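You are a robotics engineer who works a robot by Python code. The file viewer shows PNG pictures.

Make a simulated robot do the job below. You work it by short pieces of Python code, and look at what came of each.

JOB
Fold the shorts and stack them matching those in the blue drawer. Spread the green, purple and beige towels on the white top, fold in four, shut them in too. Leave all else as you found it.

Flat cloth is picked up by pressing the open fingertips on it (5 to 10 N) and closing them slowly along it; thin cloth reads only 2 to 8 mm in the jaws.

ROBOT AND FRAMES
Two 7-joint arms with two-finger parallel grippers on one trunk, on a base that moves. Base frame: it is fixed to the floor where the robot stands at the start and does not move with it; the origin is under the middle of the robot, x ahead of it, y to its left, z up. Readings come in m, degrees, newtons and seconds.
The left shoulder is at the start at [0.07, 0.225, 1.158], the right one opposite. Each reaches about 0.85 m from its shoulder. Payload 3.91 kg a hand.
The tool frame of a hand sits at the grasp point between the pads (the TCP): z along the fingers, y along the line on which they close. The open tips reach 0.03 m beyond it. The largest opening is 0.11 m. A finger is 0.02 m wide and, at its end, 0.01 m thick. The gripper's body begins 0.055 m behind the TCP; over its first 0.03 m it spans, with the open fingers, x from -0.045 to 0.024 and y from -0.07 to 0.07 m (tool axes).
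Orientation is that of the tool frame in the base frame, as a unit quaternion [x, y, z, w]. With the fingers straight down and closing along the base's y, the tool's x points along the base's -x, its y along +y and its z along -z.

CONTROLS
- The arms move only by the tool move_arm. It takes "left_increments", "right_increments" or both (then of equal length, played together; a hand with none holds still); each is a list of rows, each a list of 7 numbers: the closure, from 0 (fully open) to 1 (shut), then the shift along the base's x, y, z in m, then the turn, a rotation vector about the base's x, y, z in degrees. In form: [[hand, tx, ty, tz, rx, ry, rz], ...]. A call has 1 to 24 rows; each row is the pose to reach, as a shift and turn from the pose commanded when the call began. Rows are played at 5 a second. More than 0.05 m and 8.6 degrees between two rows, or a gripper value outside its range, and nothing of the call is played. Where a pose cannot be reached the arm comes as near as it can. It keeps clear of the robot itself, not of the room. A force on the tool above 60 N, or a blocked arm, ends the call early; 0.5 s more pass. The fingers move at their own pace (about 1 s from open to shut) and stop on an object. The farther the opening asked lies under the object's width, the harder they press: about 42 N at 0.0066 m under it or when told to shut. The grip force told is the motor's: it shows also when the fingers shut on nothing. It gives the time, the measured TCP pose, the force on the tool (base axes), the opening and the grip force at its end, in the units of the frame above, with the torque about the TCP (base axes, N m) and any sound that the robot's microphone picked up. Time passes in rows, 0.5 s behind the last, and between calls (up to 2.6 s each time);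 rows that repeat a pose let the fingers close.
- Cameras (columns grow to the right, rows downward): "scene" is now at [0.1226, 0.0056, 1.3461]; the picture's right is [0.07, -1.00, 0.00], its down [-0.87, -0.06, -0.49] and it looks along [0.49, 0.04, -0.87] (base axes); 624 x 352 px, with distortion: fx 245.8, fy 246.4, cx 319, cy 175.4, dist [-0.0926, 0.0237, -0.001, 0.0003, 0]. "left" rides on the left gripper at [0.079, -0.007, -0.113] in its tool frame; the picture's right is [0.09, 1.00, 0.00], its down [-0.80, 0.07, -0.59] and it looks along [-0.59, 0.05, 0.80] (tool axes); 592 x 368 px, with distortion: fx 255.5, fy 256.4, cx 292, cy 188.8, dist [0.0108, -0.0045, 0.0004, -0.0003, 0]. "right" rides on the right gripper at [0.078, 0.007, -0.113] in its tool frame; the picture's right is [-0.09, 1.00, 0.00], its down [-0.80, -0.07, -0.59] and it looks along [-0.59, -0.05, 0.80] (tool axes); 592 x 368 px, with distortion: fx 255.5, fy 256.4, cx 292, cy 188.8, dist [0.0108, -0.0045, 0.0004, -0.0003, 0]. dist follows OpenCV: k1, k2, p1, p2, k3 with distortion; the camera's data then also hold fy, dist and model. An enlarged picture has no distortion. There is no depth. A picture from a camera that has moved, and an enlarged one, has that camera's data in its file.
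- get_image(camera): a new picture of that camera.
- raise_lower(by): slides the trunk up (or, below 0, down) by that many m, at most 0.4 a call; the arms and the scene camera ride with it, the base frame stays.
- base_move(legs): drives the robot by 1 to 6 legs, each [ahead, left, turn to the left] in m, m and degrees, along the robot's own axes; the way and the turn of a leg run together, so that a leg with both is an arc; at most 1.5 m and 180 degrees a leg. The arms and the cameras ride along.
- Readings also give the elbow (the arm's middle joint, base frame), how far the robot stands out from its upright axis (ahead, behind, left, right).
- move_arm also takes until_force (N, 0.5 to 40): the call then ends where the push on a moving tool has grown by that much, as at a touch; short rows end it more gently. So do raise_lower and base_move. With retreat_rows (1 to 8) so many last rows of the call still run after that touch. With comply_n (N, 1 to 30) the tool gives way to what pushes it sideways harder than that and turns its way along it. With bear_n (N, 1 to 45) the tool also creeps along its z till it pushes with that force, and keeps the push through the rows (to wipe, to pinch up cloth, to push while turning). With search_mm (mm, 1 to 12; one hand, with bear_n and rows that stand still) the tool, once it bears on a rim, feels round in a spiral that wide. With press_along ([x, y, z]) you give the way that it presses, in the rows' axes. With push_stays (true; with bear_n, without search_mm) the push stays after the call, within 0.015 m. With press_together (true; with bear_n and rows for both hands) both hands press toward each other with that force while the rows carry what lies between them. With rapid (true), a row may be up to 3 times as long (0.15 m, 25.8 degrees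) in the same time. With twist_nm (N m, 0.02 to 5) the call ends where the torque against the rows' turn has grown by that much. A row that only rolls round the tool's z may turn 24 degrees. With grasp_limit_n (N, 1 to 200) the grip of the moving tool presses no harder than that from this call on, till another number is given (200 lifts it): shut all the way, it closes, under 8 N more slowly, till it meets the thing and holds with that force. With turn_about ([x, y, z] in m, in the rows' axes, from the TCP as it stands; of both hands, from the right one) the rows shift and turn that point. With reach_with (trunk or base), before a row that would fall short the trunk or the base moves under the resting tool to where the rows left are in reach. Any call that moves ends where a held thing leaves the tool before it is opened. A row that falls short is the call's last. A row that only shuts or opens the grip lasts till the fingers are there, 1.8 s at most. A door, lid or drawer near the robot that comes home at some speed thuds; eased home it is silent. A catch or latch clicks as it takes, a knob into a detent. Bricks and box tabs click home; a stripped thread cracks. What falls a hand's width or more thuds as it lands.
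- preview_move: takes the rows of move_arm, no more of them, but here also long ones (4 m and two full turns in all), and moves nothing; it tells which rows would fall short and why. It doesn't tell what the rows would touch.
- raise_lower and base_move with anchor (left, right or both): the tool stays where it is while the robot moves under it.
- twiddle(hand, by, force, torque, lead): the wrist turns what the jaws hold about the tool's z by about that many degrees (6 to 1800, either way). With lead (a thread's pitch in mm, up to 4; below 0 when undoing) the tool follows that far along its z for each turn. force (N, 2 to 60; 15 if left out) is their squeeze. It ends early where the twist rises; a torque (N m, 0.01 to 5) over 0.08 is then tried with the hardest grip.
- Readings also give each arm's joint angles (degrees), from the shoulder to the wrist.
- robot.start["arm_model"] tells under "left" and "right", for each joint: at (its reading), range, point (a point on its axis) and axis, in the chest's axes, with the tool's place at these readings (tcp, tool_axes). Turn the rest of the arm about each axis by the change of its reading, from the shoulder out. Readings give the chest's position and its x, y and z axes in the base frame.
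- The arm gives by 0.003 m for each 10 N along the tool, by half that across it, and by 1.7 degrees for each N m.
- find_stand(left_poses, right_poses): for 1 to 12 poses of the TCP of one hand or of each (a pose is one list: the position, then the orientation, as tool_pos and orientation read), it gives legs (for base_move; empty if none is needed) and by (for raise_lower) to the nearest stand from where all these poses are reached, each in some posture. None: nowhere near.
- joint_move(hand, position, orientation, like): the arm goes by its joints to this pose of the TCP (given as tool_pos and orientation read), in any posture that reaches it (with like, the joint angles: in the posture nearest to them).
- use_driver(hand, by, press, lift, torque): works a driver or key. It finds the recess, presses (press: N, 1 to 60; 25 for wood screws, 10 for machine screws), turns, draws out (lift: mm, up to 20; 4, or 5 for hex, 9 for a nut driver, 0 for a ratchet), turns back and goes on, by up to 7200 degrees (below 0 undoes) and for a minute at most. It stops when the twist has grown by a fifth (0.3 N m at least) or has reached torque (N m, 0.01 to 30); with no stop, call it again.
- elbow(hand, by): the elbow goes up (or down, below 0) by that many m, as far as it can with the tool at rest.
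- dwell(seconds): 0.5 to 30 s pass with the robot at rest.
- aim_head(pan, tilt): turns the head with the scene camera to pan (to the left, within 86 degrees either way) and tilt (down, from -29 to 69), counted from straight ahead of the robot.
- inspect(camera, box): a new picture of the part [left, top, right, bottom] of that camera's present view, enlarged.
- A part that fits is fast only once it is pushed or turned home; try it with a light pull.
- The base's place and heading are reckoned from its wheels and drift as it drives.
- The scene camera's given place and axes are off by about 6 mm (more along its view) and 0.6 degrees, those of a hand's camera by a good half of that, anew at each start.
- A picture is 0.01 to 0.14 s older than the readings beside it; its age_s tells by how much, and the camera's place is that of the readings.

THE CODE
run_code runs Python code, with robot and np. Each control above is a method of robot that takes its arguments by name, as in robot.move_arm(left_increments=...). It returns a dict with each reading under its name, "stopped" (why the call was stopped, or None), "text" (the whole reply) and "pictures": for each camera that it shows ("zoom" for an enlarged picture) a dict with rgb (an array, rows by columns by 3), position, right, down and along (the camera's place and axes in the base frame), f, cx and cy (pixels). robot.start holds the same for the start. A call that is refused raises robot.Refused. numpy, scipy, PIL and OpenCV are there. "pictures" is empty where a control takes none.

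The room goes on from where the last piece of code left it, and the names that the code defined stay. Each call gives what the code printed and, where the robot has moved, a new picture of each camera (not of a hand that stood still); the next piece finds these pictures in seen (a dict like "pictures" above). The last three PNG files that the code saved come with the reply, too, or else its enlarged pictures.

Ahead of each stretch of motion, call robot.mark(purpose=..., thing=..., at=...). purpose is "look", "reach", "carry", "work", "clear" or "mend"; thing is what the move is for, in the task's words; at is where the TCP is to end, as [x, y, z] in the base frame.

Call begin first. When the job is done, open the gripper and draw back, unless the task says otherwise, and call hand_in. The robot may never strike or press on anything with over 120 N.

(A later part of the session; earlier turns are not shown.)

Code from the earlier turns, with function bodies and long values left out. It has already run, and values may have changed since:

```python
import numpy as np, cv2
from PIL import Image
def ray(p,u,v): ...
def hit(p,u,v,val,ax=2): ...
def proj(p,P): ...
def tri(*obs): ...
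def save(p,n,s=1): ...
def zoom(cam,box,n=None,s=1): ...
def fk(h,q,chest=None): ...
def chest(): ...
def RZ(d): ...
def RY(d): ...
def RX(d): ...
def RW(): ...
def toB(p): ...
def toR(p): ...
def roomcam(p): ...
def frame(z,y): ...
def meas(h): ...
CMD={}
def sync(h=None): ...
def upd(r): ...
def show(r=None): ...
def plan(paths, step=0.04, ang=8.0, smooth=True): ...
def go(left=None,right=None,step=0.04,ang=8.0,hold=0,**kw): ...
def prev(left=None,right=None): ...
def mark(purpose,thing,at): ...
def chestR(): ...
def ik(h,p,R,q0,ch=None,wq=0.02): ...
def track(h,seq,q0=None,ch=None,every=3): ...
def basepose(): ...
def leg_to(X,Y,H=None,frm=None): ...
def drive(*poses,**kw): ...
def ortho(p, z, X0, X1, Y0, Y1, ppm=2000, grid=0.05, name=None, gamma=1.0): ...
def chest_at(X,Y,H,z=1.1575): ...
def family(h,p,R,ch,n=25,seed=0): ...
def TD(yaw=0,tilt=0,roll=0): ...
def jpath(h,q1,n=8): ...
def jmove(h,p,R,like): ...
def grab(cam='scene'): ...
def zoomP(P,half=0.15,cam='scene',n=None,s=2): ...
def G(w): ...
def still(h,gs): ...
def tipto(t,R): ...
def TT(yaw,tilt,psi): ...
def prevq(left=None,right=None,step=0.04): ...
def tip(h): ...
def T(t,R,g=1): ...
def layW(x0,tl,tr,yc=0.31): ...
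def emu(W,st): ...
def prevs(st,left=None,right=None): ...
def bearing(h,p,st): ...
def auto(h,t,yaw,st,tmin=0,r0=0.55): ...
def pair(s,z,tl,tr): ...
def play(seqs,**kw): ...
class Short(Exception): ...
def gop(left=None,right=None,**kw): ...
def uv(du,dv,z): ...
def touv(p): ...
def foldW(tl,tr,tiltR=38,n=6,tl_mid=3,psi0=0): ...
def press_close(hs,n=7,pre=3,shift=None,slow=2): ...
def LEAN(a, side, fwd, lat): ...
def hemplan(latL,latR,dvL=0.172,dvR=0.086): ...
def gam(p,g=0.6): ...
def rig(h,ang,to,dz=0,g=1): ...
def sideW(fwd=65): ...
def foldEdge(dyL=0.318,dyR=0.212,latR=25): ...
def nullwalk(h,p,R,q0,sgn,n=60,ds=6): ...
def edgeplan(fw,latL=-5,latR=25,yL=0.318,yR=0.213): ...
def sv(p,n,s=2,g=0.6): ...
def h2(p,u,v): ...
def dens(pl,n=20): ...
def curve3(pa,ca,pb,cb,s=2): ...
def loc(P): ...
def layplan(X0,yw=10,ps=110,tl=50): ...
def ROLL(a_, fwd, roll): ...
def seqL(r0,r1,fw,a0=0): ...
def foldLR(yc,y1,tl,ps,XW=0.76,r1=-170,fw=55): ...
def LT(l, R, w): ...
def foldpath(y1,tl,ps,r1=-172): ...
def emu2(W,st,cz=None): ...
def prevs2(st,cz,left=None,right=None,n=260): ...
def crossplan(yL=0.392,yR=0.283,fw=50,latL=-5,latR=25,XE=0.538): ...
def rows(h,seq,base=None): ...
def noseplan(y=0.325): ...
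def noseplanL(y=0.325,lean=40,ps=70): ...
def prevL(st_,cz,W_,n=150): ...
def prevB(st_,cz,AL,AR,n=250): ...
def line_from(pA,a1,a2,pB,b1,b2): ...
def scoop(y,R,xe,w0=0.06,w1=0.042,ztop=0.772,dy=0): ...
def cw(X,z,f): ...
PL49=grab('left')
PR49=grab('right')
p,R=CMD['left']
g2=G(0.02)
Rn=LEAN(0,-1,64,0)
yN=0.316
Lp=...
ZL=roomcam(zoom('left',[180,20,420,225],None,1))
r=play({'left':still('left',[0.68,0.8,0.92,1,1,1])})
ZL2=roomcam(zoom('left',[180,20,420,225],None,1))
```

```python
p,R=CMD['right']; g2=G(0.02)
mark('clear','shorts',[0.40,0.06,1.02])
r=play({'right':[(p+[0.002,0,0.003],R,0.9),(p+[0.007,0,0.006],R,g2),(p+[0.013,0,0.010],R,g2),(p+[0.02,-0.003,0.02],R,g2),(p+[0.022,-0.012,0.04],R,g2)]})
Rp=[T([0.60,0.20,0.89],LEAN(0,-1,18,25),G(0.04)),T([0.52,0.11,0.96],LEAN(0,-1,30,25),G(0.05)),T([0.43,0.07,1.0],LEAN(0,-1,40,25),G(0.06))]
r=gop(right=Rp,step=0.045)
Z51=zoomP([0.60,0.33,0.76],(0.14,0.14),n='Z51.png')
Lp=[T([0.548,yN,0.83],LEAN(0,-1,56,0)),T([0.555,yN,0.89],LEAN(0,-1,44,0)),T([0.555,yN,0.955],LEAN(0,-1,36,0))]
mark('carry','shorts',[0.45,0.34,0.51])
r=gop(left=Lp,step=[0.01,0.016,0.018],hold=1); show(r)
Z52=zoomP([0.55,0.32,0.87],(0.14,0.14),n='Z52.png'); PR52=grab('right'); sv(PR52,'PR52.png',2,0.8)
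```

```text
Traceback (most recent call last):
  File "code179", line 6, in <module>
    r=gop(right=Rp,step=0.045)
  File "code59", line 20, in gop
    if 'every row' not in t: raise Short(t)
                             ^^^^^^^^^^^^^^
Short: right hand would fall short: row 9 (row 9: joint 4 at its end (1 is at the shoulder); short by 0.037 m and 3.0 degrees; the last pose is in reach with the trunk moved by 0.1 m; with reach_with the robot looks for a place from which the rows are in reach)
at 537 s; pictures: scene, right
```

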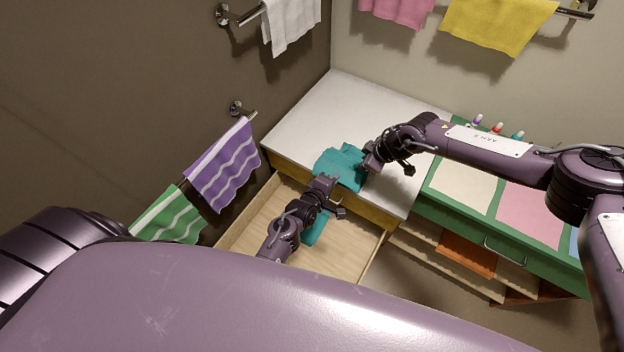

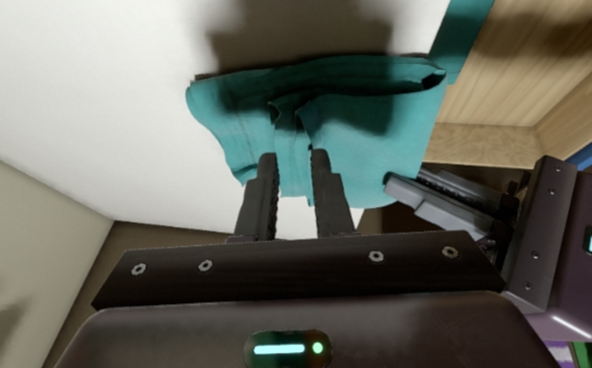

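```python
Rp=[T([0.60,0.20,0.89],LEAN(0,-1,15,25),G(0.04)),T([0.53,0.11,0.95],LEAN(0,-1,20,25),G(0.05)),T([0.46,0.08,0.97],LEAN(0,-1,22,25),G(0.06))]
r=gop(right=Rp,step=0.045)
Z51=zoomP([0.60,0.33,0.76],(0.14,0.14),n='Z51.png')
Lp=[T([0.548,yN,0.83],LEAN(0,-1,56,0)),T([0.555,yN,0.89],LEAN(0,-1,44,0)),T([0.555,yN,0.955],LEAN(0,-1,36,0))]
mark('carry','shorts',[0.45,0.34,0.51])
r=gop(left=Lp,step=[0.01,0.016,0.018],hold=1); show(r)
Z52=zoomP([0.55,0.32,0.87],(0.14,0.14),n='Z52.png'); PR52=grab('right'); sv(PR52,'PR52.png',2,0.8)
```

```text
> left joints allow a turn about the tool's z of: [360.0, -80.0]
left p [0.5372 0.3162 0.9794] z [ 0.59  0.   -0.81] y [-0.81 -0.   -0.59] F [3.1, -0.2, -1.3] w 0.0063 gf 12.4 q [2.1, -0.2, -19.5, 114.9, 18.2, -80.4, 76.6] el [0.09 0.32 0.99]
right p [0.4491 0.066  0.9957] z [ 0.33  0.43 -0.84] y [-0.93  0.   -0.37] F [1.8, -0.2, 1.5] w 0.06 gf 0.1 q [98.8, 62.7, -118.2, 139.7, -43.3, -30.1, 72.1] el [ 0.38 -0.33  1.3 ]
t 542.4 base [0.0472 0.0869] 13.8 chest z 1.2894 [0.56, 0.26, 0.28, 0.55]
at 543 s; pictures: scene, right, left, Z51.png, Z52.png, PR52.png
```

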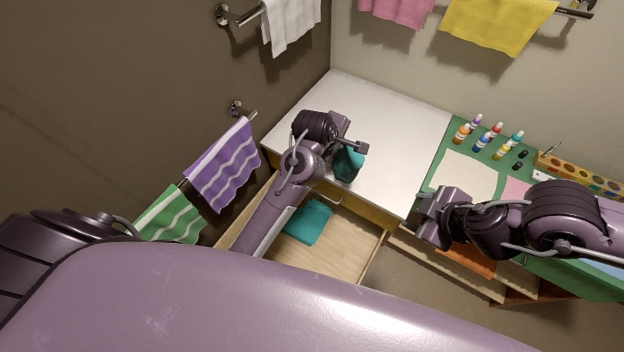

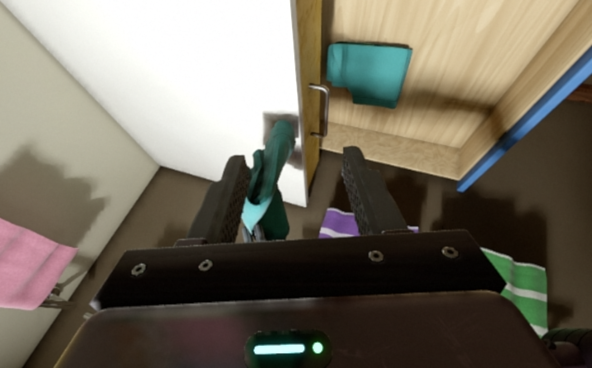

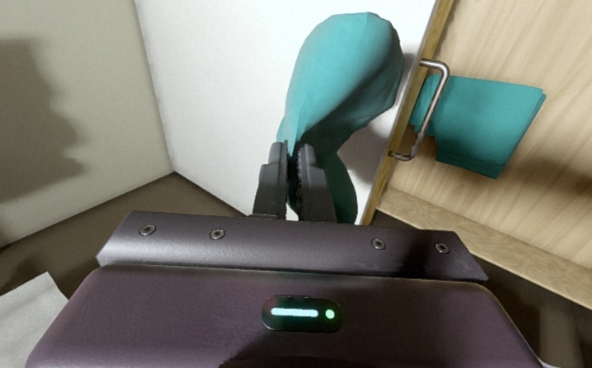

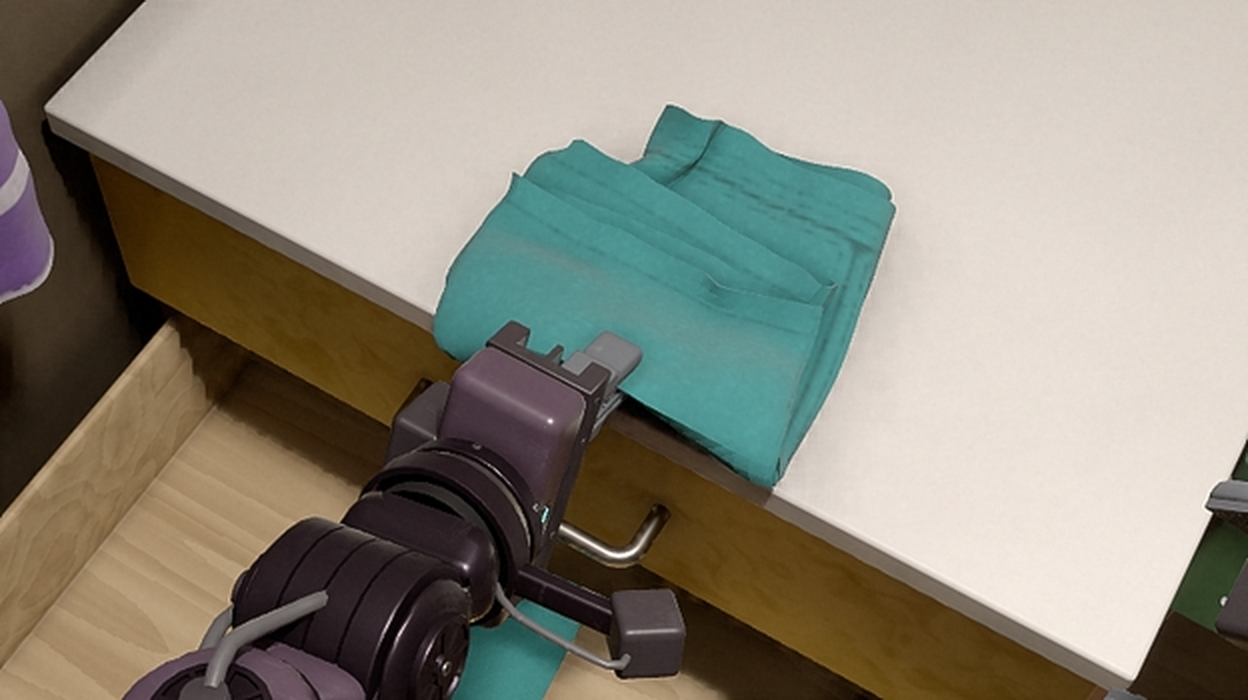

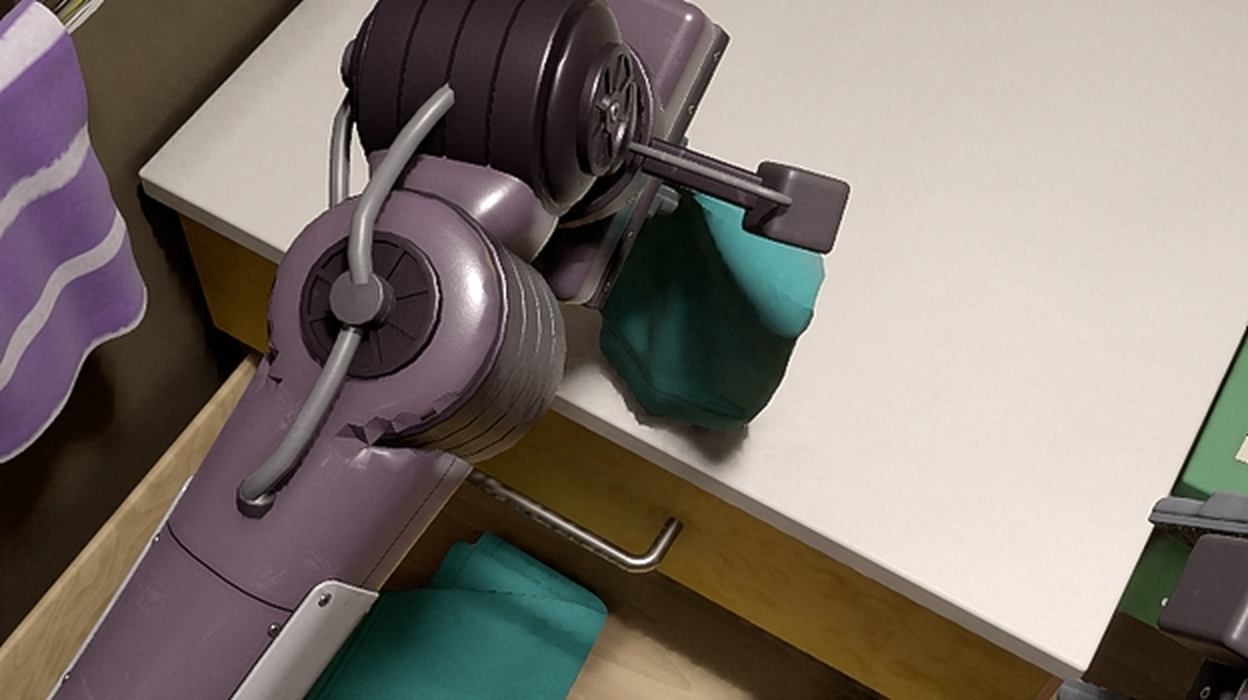

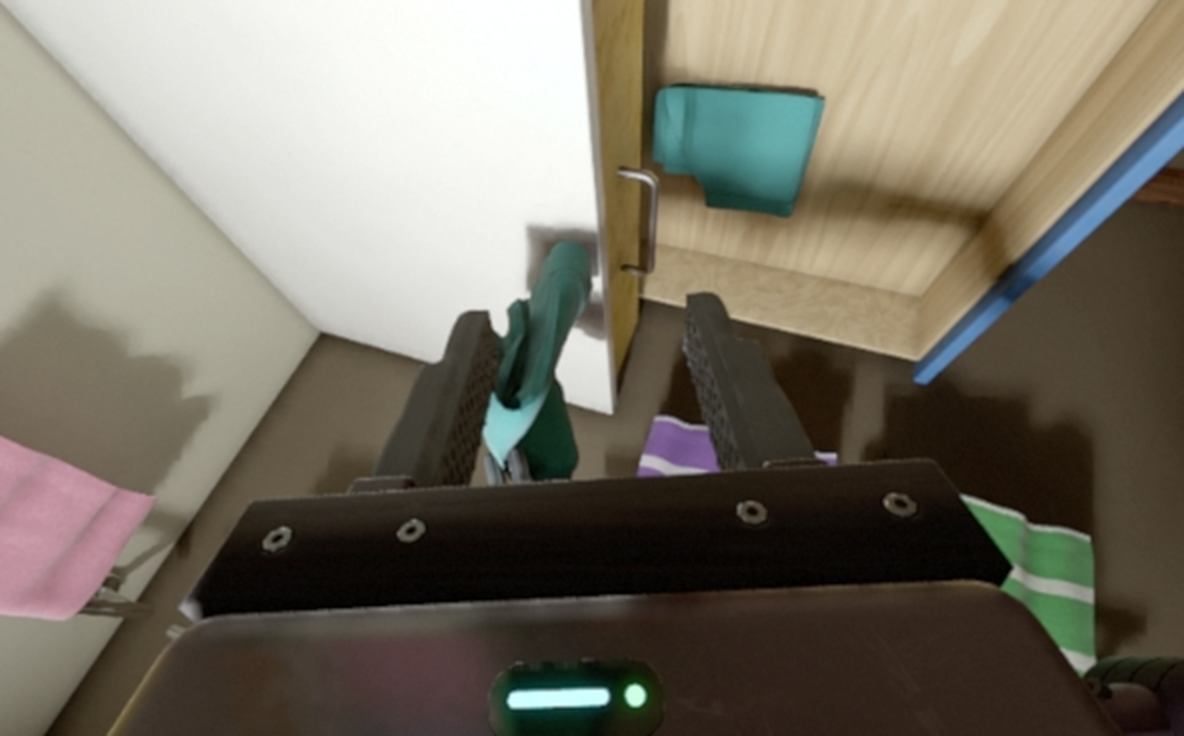

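```python
ZpR=roomcam(zoom('right',[320,30,420,120],None,1)); ZpL=roomcam(zoom('left',[405,60,555,190],None,1))
sv(ZpR,'ZpR.png',2,0.9); sv(ZpL,'ZpL.png',2,0.9)
a1=ortho(ZpR,0.47,0.33,0.59,0.28,0.54,ppm=2200,grid=0.02); a2=ortho(ZpL,0.47,0.33,0.59,0.28,0.54,ppm=2200,grid=0.02)
Image.fromarray(np.hstack([a1,a2])).save('o1.png')
Lp=[T([0.50,0.32,0.95],LEAN(0,-1,32,0)),T([0.44,0.33,0.90],LEAN(0,-1,22,0)),T([0.415,0.37,0.84],TT(70,12,5)),T([0.42,0.43,0.82],TT(35,10,20)),T([0.43,0.47,0.82],TT(4,10,40))]
print(prevq(left=Lp)); track('left',plan({'left':Lp})['left']);
```

```text
every row is in reach
0 [0.5  0.32 0.98] [ -2.   2. -19. 120.  19. -84.  77.] err 0.1 0.0 el [0.07 0.33 0.99]
3 [0.42 0.34 0.91] [-12.   4. -15. 122.  17. -90.  70.] err 0.1 0.1 el [0.02 0.33 0.99]
6 [0.41 0.38 0.87] [-12.   1.  -6. 115.   6. -91.  50.] err 0.1 0.1 el [0.02 0.32 0.99]
9 [0.41 0.42 0.85] [ -9.  -0.   2. 110.  -5. -91.  31.] err 0.1 0.1 el [0.04 0.31 0.99]
12 [0.42 0.45 0.85] [ -6.   0.   7. 106. -16. -91.  14.] err 0.1 0.1 el [0.05 0.33 0.99]
14 [0.43 0.47 0.85] [ -3.   2.   9. 104. -23. -92.   4.] err 0.0 0.0 el [0.07 0.34 0.99]
at 546 s; pictures: scene, ZpR.png, ZpL.png, o1.png
```

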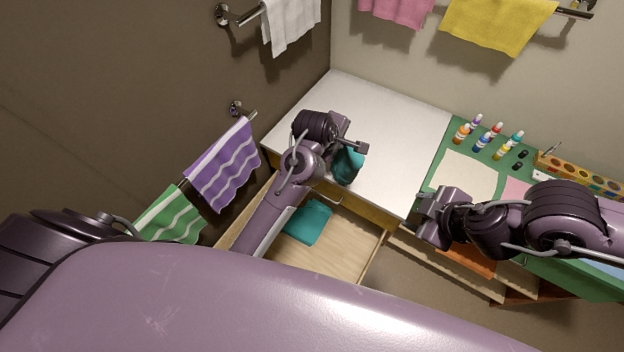

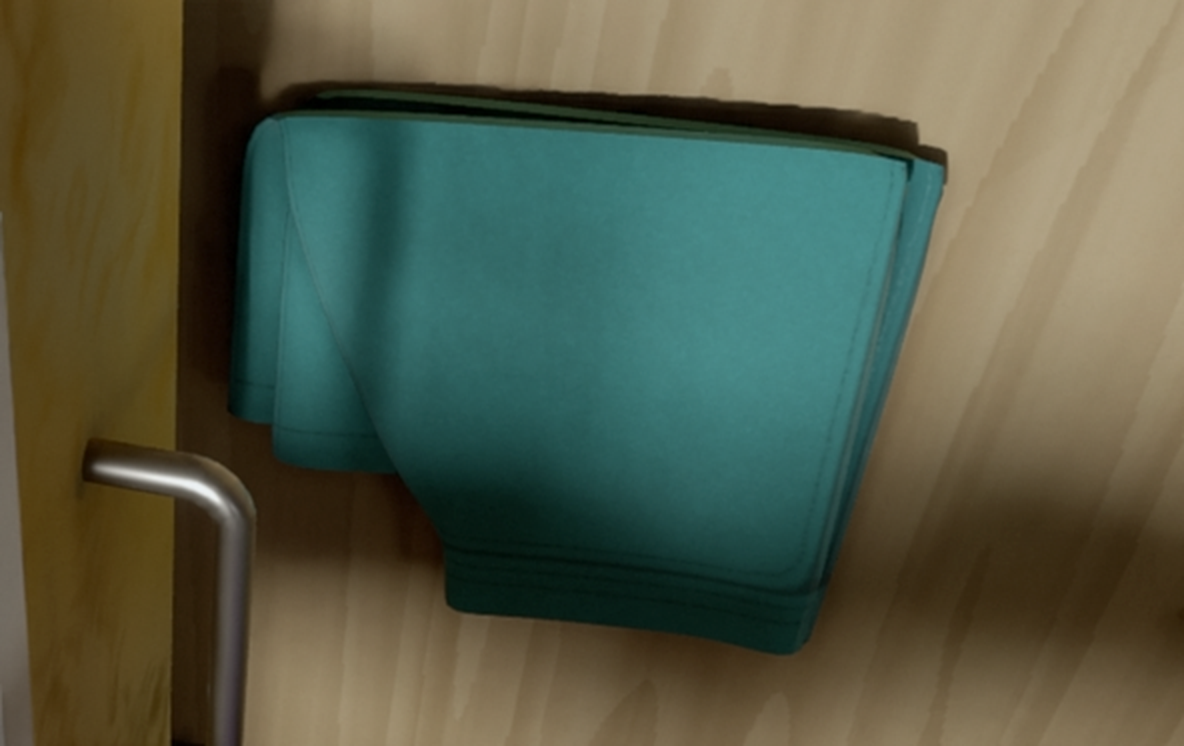

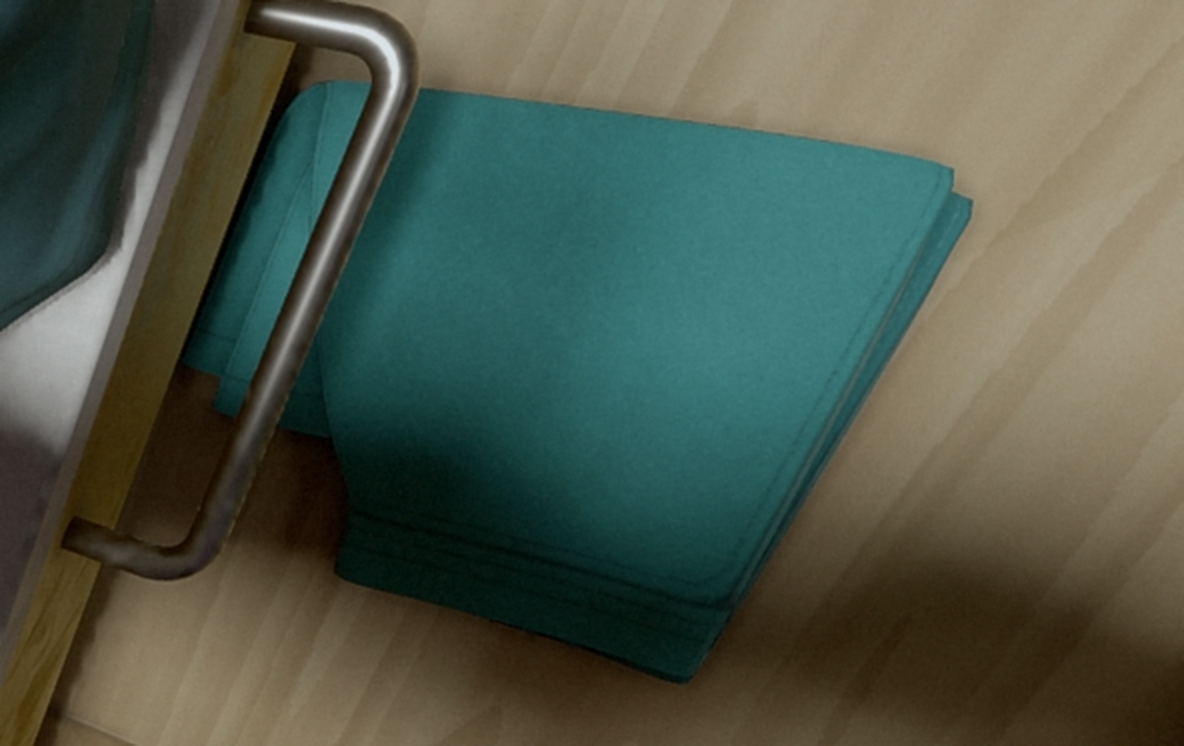

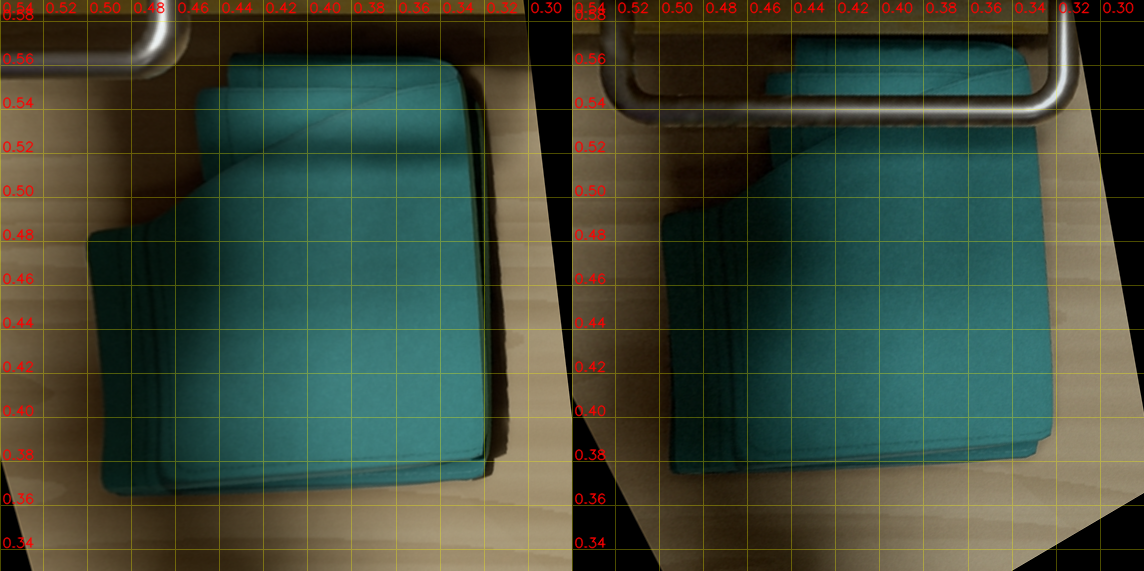

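```python
Lp=[T([0.50,0.32,0.955],LEAN(0,-1,32,0)),T([0.44,0.33,0.91],LEAN(0,-1,22,0)),T([0.415,0.37,0.85],TT(70,12,5)),T([0.415,0.42,0.83],TT(35,10,25)),T([0.425,0.455,0.825],TT(4,12,55))]
r=gop(left=Lp,step=0.022,ang=6.5)
r=upd(robot.raise_lower(by=-0.14)); sync(); show(r)
PR53=grab('right'); PL53=grab('left'); sv(PL53,'PL53.png',2,0.7)
c_=proj(PR53,[tip('left')-[0,0,0.09]])[0]; print(c_)
Z53=roomcam(zoom('right',[int(c_[0])-90,max(0,int(c_[1])-90),int(c_[0])+90,int(c_[1])+70],None,1)); sv(Z53,'Z53.png',2,0.7)
Z54=zoomP([0.44,0.43,0.58],(0.14,0.14),n='Z54.png')
```

```text
left p [0.4201 0.4499 0.7147] z [ 0.12  0.17 -0.98] y [-0.08  0.98  0.16] F [-0.8, 0.5, -0.1] w 0.0047 gf 42.2 q [-5.5, 6.7, 1.5, 107.3, -19.8, -92.7, 9.2] el [0.05 0.36 0.85]
right p [0.4482 0.0663 0.8565] z [ 0.33  0.43 -0.84] y [-0.93  0.   -0.37] F [1.4, -0.3, 4.2] w 0.06 gf 0.1 q [99.1, 62.7, -118.3, 139.8, -43.4, -29.9, 72.3] el [ 0.38 -0.33  1.16]
t 553.3 base [0.0472 0.0869] 13.8 chest z 1.1492 [0.48, 0.26, 0.31, 0.55]
[353.6213 174.2988]
at 554 s; pictures: scene, right, left, PL53.png, Z53.png, Z54.png
```

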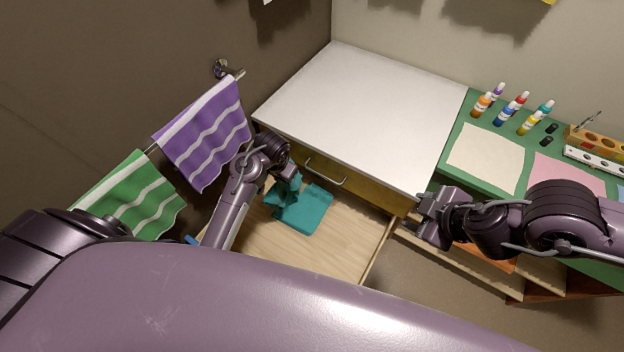

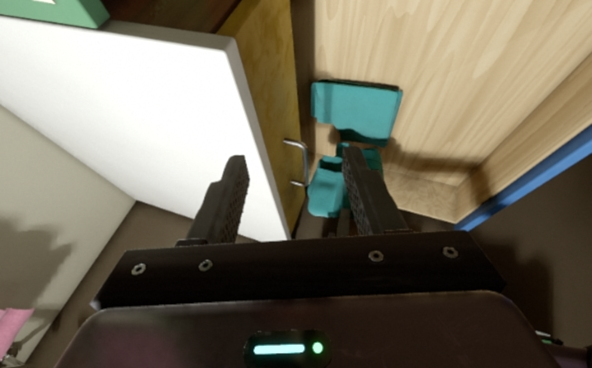

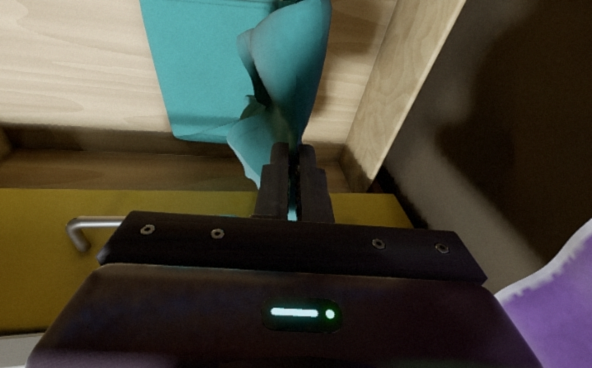

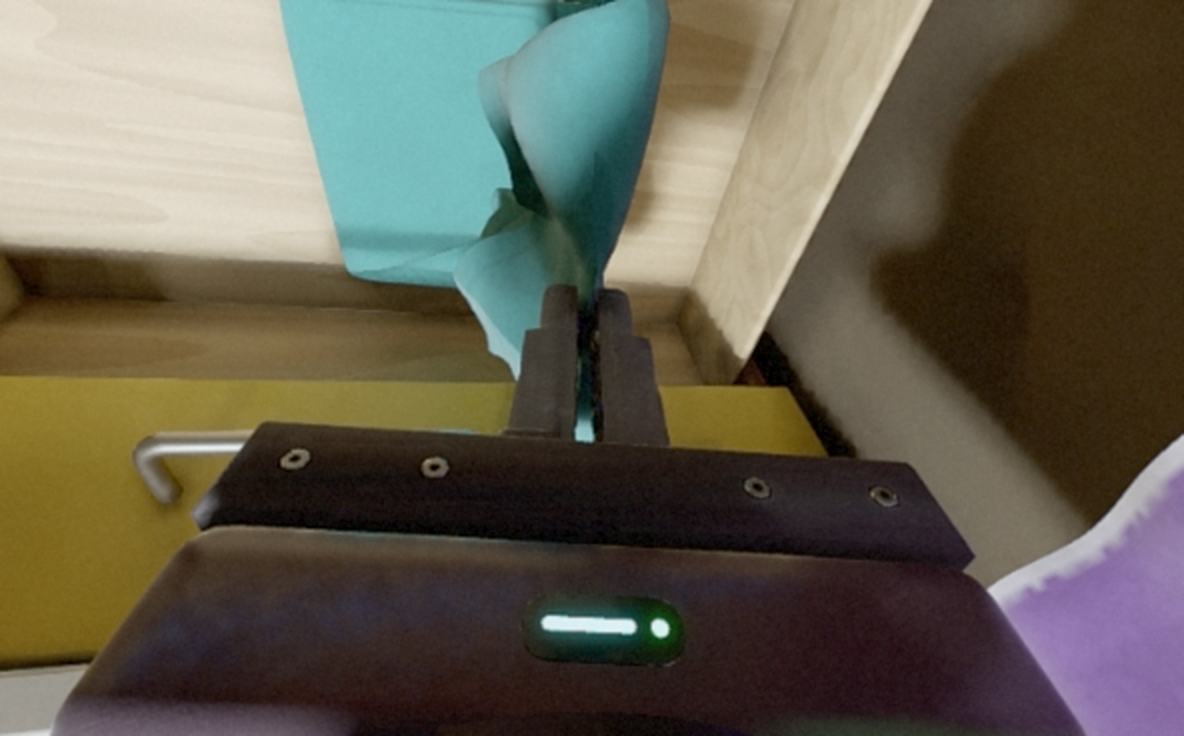

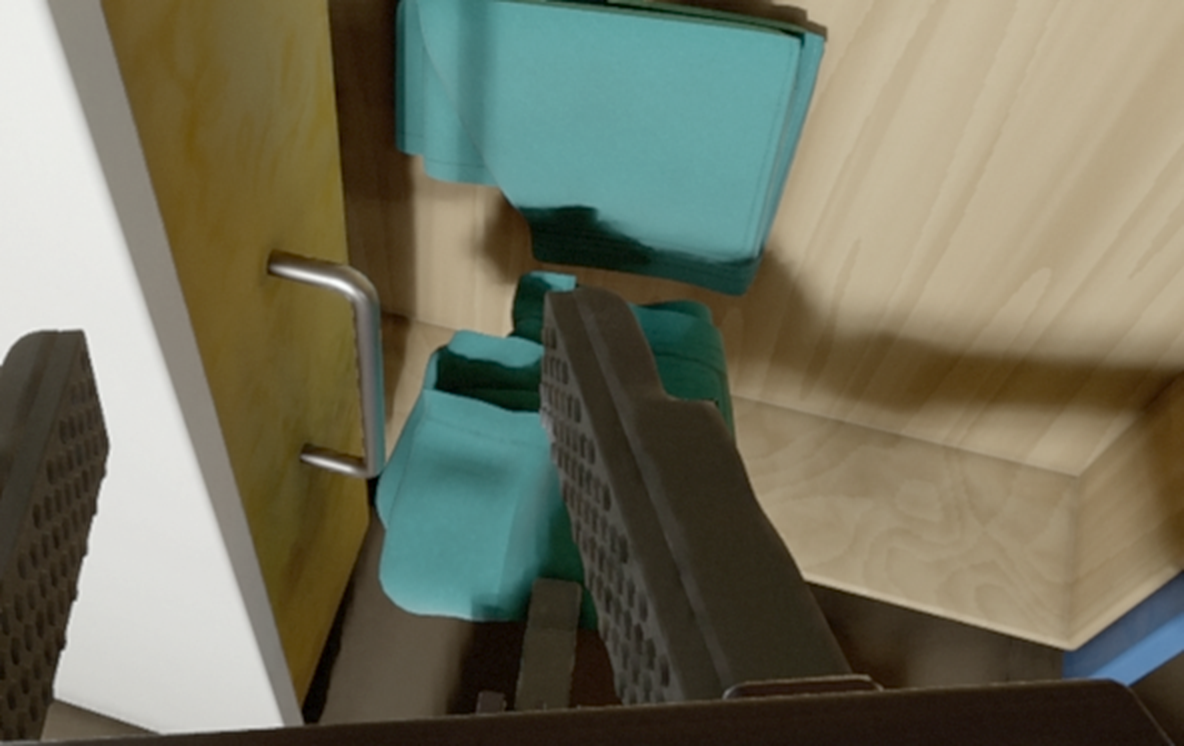

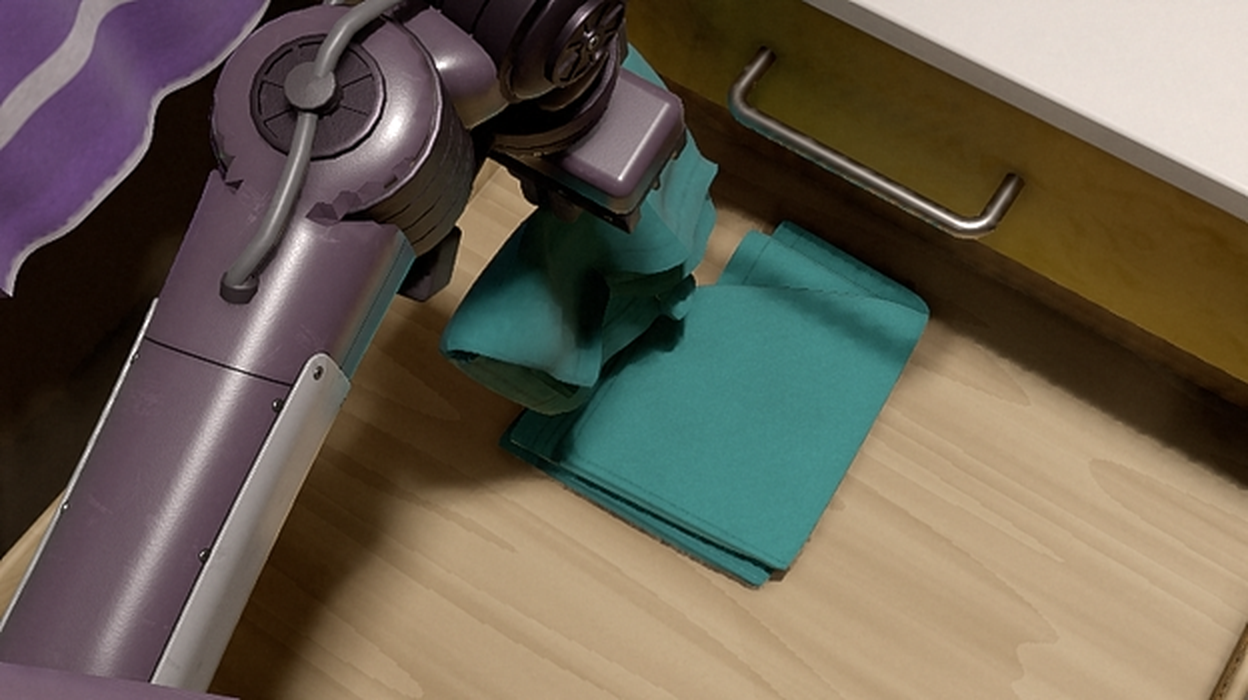

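```python
print(tip('left'))
print('outer hem far',tri(h2(Z53,428,392),h2(Z54,716,166)),tri(h2(Z53,428,392),h2(PL53,455,272)))
print('waist far',tri(h2(Z53,574,277),h2(Z54,683,317)),tri(h2(Z53,574,277),h2(PL53,500,190)))
print('inner hem',tri(h2(Z53,462,332),h2(Z54,693,282)),tri(h2(Z53,462,332),h2(Z54,712,230)))
print('near hem',tri(h2(Z54,597,385),h2(PL53,482,72)))
print('near waist',tri(h2(Z54,575,408),h2(Z53,705,305)))
Z55=roomcam(zoom('left',[200,0,350,200],None,1)); sv(Z55,'Z55.png',2,0.7)
c_=proj(grab('scene'),[tip('left')-[0,0,0.09]])[0]
Z56=roomcam(zoom('scene',[int(c_[0])-25,int(c_[1])-28,int(c_[0])+28,int(c_[1])+25],None,1)); sv(Z56,'Z56.png',2,0.6)
```

```text
[0.4237 0.4551 0.6854]
outer hem far (array([0.5053, 0.4241, 0.6242]), [0.0048904146655815, 0.004890414665581458]) (array([0.4839, 0.4167, 0.613 ]), [0.020034922671333083, 0.020034922671333246])
waist far (array([0.4559, 0.4167, 0.546 ]), [0.0051976414818592056, 0.0051976414818593]) (array([0.4555, 0.435 , 0.53  ]), [0.002996339851291233, 0.0029963398512912946])
inner hem (array([0.482 , 0.4175, 0.5814]), [0.013952792059264196, 0.013952792059264318]) (array([0.4951, 0.4204, 0.5865]), [0.0003107292700347313, 0.000310729270034829])
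near hem (array([0.3926, 0.423 , 0.5769]), [0.0033347322159792228, 0.003334732215979303])
near waist (array([0.3913, 0.4423, 0.5244]), [0.004059415487121133, 0.004059415487121105])
at 555 s; pictures: Z55.png, Z56.png
```

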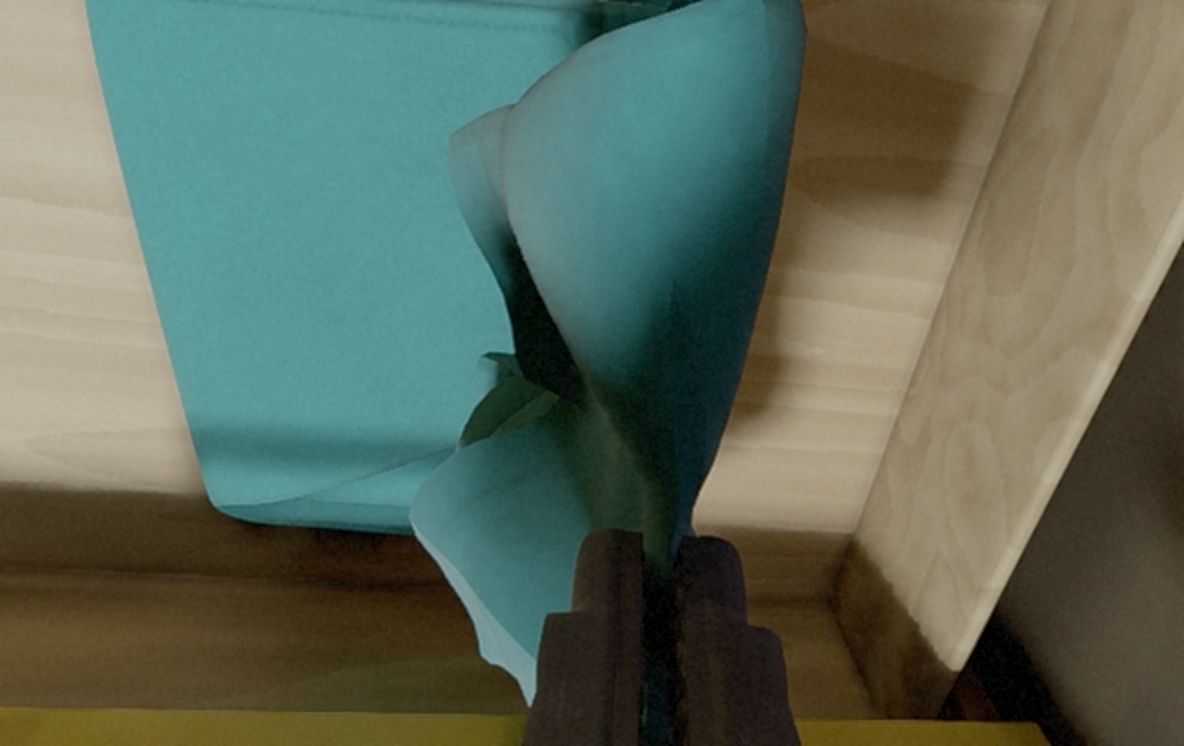

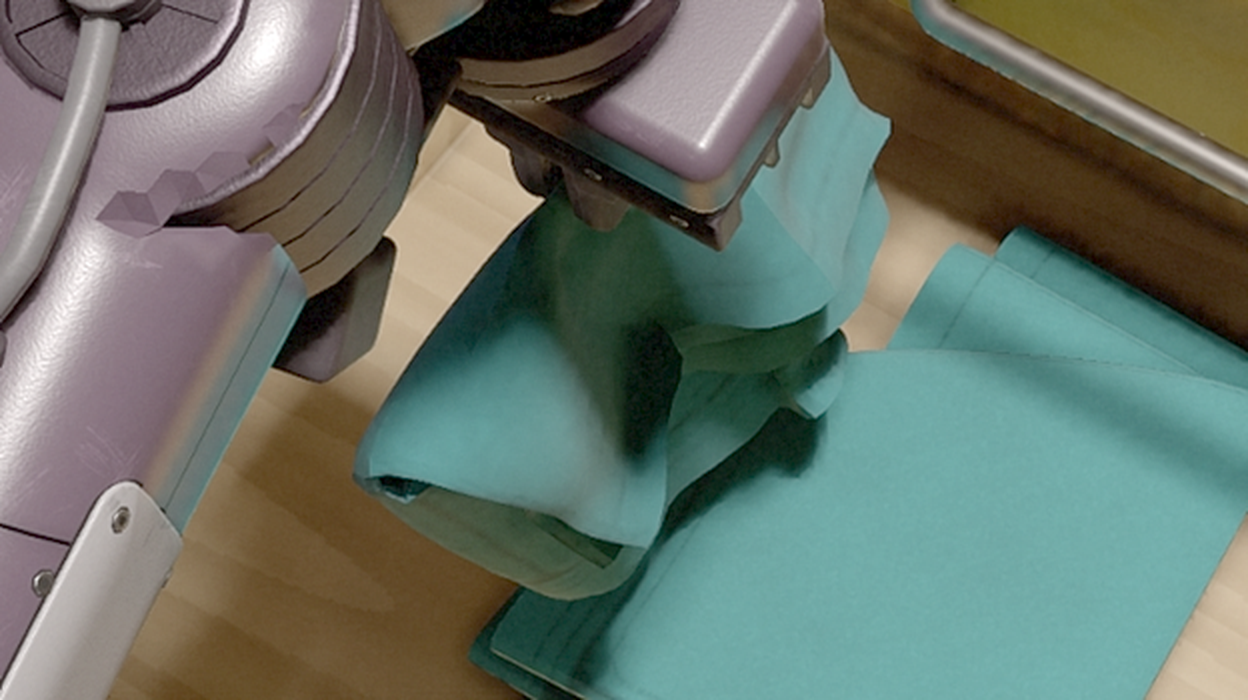

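```python
Lp=[T([0.438,0.53,0.665],TT(4,28,68)),T([0.445,0.572,0.625],TT(4,36,72)),T([0.447,0.548,0.582],TT(4,38,73)),T([0.450,0.51,0.546],TT(4,40,74)),T([0.454,0.45,0.52],TT(4,42,75)),T([0.458,0.385,0.503],TT(4,44,77)),T([0.459,0.355,0.497],TT(4,45,78))]
print(prevq(left=Lp+[T([0.459,0.335,0.49],TT(4,45,78)),T([0.45,0.295,0.53],TT(4,45,78))])[:250])
r=gop(left=Lp,step=[0.028,0.022,0.018,0.018,0.018,0.016,0.012]); show(r)
PR57=grab('right'); PL57=grab('left'); sv(PL57,'PL57.png',2,0.7)
Z57=roomcam(zoom('right',[295,60,425,175],None,1)); sv(Z57,'Z57.png',2,0.8)
Z58=zoomP([0.46,0.41,0.48],(0.13,0.13),n='Z58.png')
```

```text
every row is in reach
  > left joints allow a turn about the tool's z of: [230.0, -70.0]
left p [0.455  0.3343 0.5178] z [ 0.15  0.69 -0.71] y [-0.13  0.72  0.68] F [-0.7, 3.2, -0.4] w 0.0046 gf 42.1 q [26.1, 3.5, -79.9, 43.3, 20.9, -78.0, 41.2] el [0.2  0.36 0.88]
right p [0.4486 0.0659 0.8558] z [ 0.33  0.43 -0.84] y [-0.93  0.   -0.37] F [1.6, -0.3, 3.9] w 0.06 gf 0.0 q [99.0, 62.7, -118.4, 139.8, -43.3, -30.0, 72.2] el [ 0.39 -0.33  1.16]
t 560.0 base [0.0472 0.0869] 13.8 chest z 1.1492 [0.48, 0.26, 0.3, 0.55]
at 560 s; pictures: scene, left, PL57.png, Z57.png, Z58.png
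```

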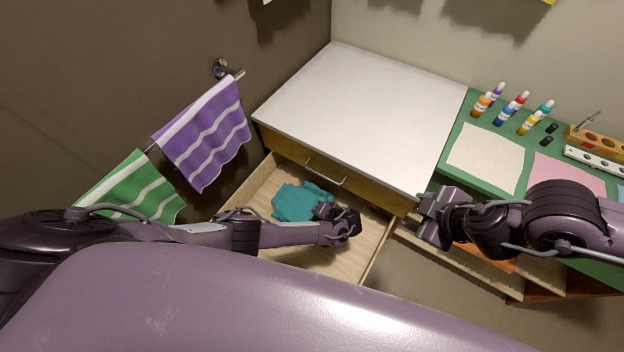

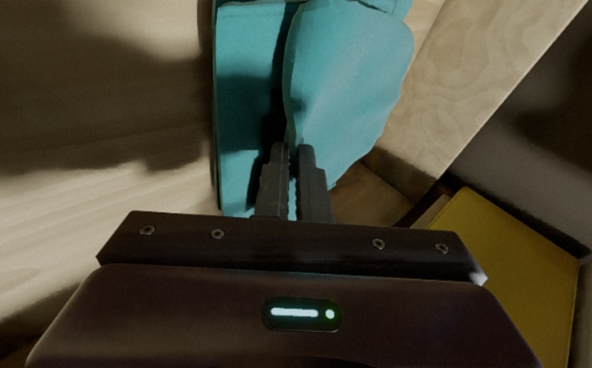

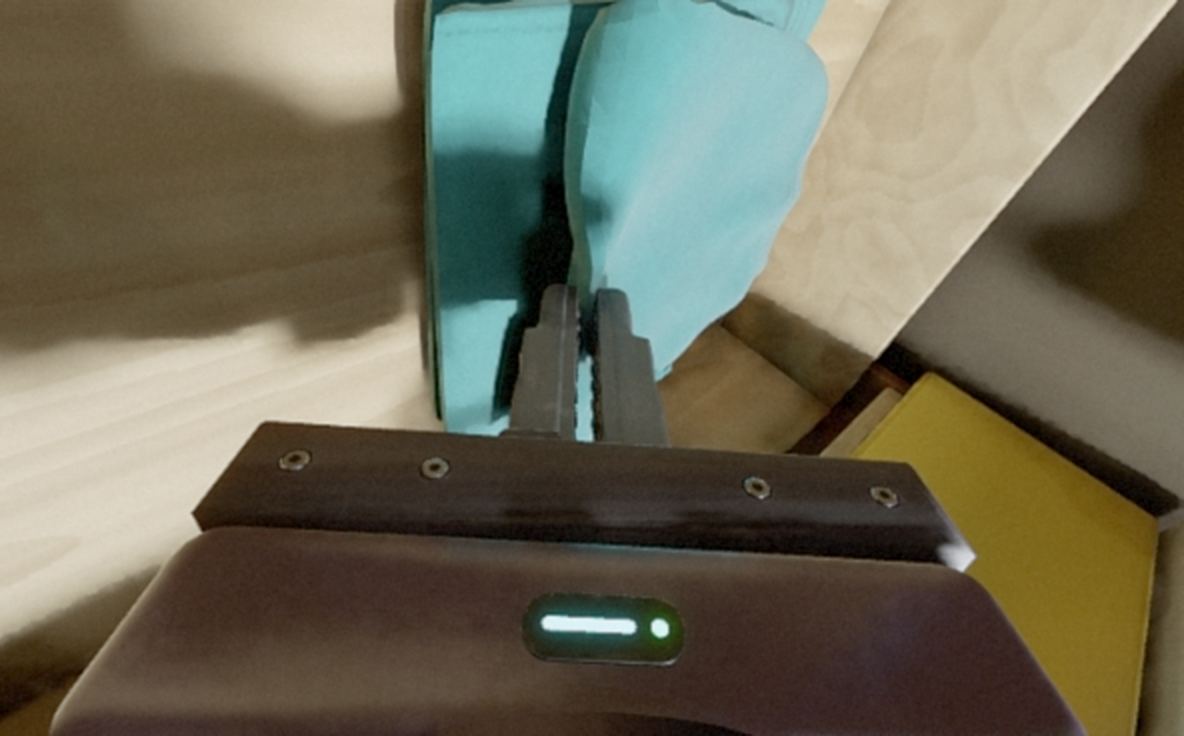

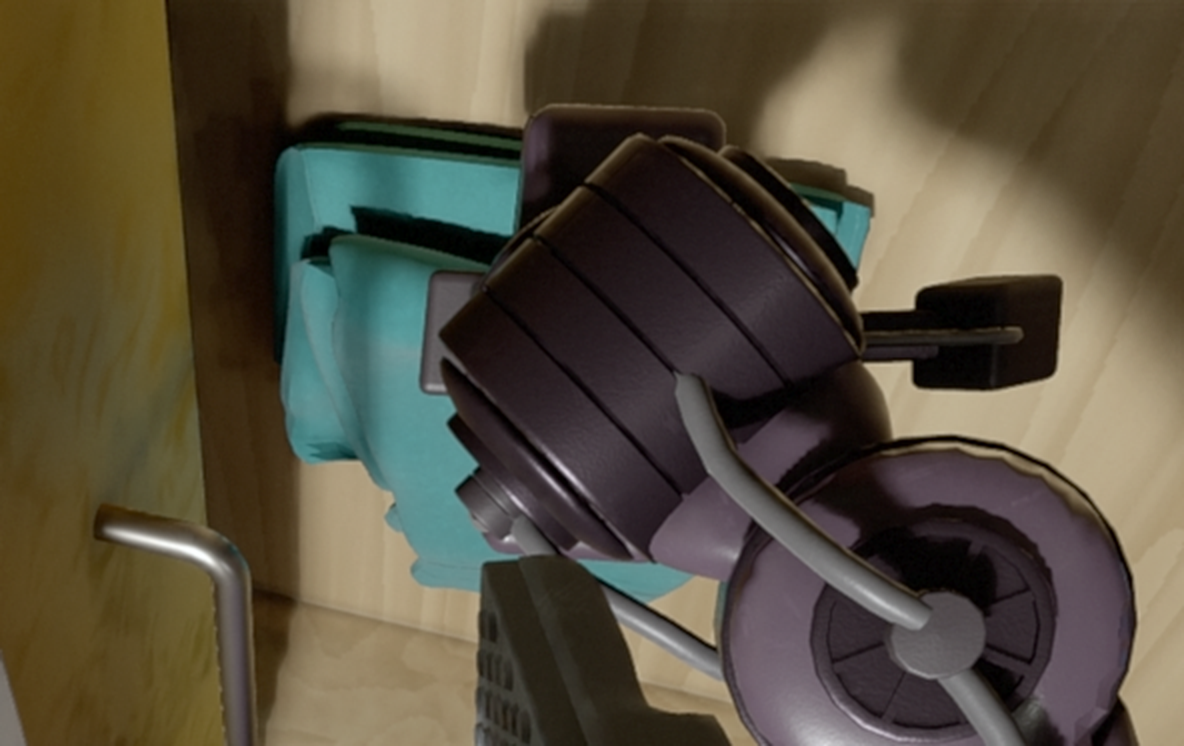

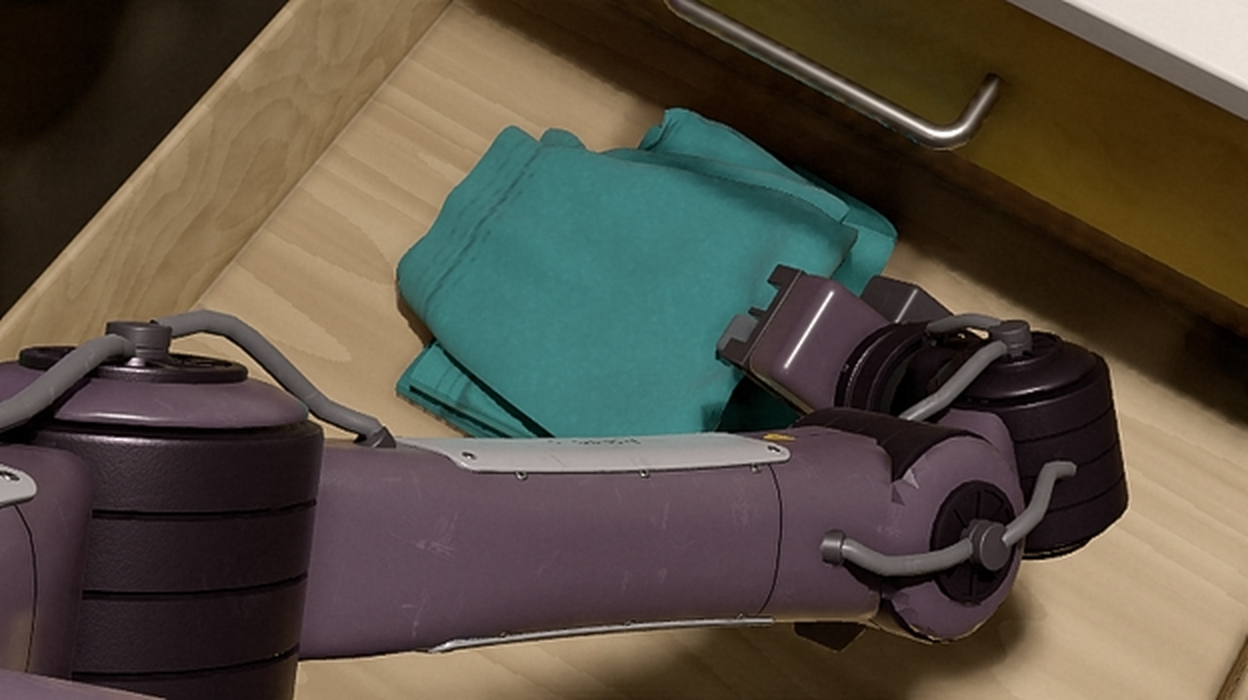

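```python
a1=ortho(Z58,0.487,0.33,0.60,0.28,0.58,ppm=2000,grid=0.02,gamma=0.8); a2=ortho(PL57,0.487,0.33,0.60,0.28,0.58,ppm=2000,grid=0.02,gamma=0.8)
Image.fromarray(np.hstack([a1,a2])).save('o1.png')
print('pile near-left (scene)',hit(Z58,411/2,380/2,0.47),'far-right',hit(Z58,895/2,235/2,0.47))
print('mine waist near',hit(Z58,398/2,275/2,0.475),'waist far',hit(Z58,510/2,126/2,0.48),'near edge',hit(Z58,440/2,345/2,0.482),hit(Z58,545/2,432/2,0.485),'nose far',hit(Z58,858/2,232/2,0.49),'hem far',hit(Z58,668/2,110/2,0.478))
print('L cam: pile near-right',hit(PL57,438/2,10/2,0.47),'nose near',hit(PL57,598/2,12/2,0.487),hit(PL57,570/2,100/2,0.49))
```

```text
pile near-left (scene) [0.3782 0.484  0.47  ] far-right [0.5676 0.327  0.47  ]
mine waist near [0.4173 0.5214 0.475 ] waist far [0.5126 0.5226 0.48  ] near edge [0.3967 0.4786 0.482 ] [0.3869 0.4096 0.485 ] nose far [0.5502 0.3388 0.49  ] hem far [0.5641 0.4603 0.478 ]
L cam: pile near-right [0.3895 0.3185 0.47  ] nose near [0.3839 0.3458 0.487 ] [0.3997 0.3393 0.49  ]
at 560 s; pictures: o1.png
```

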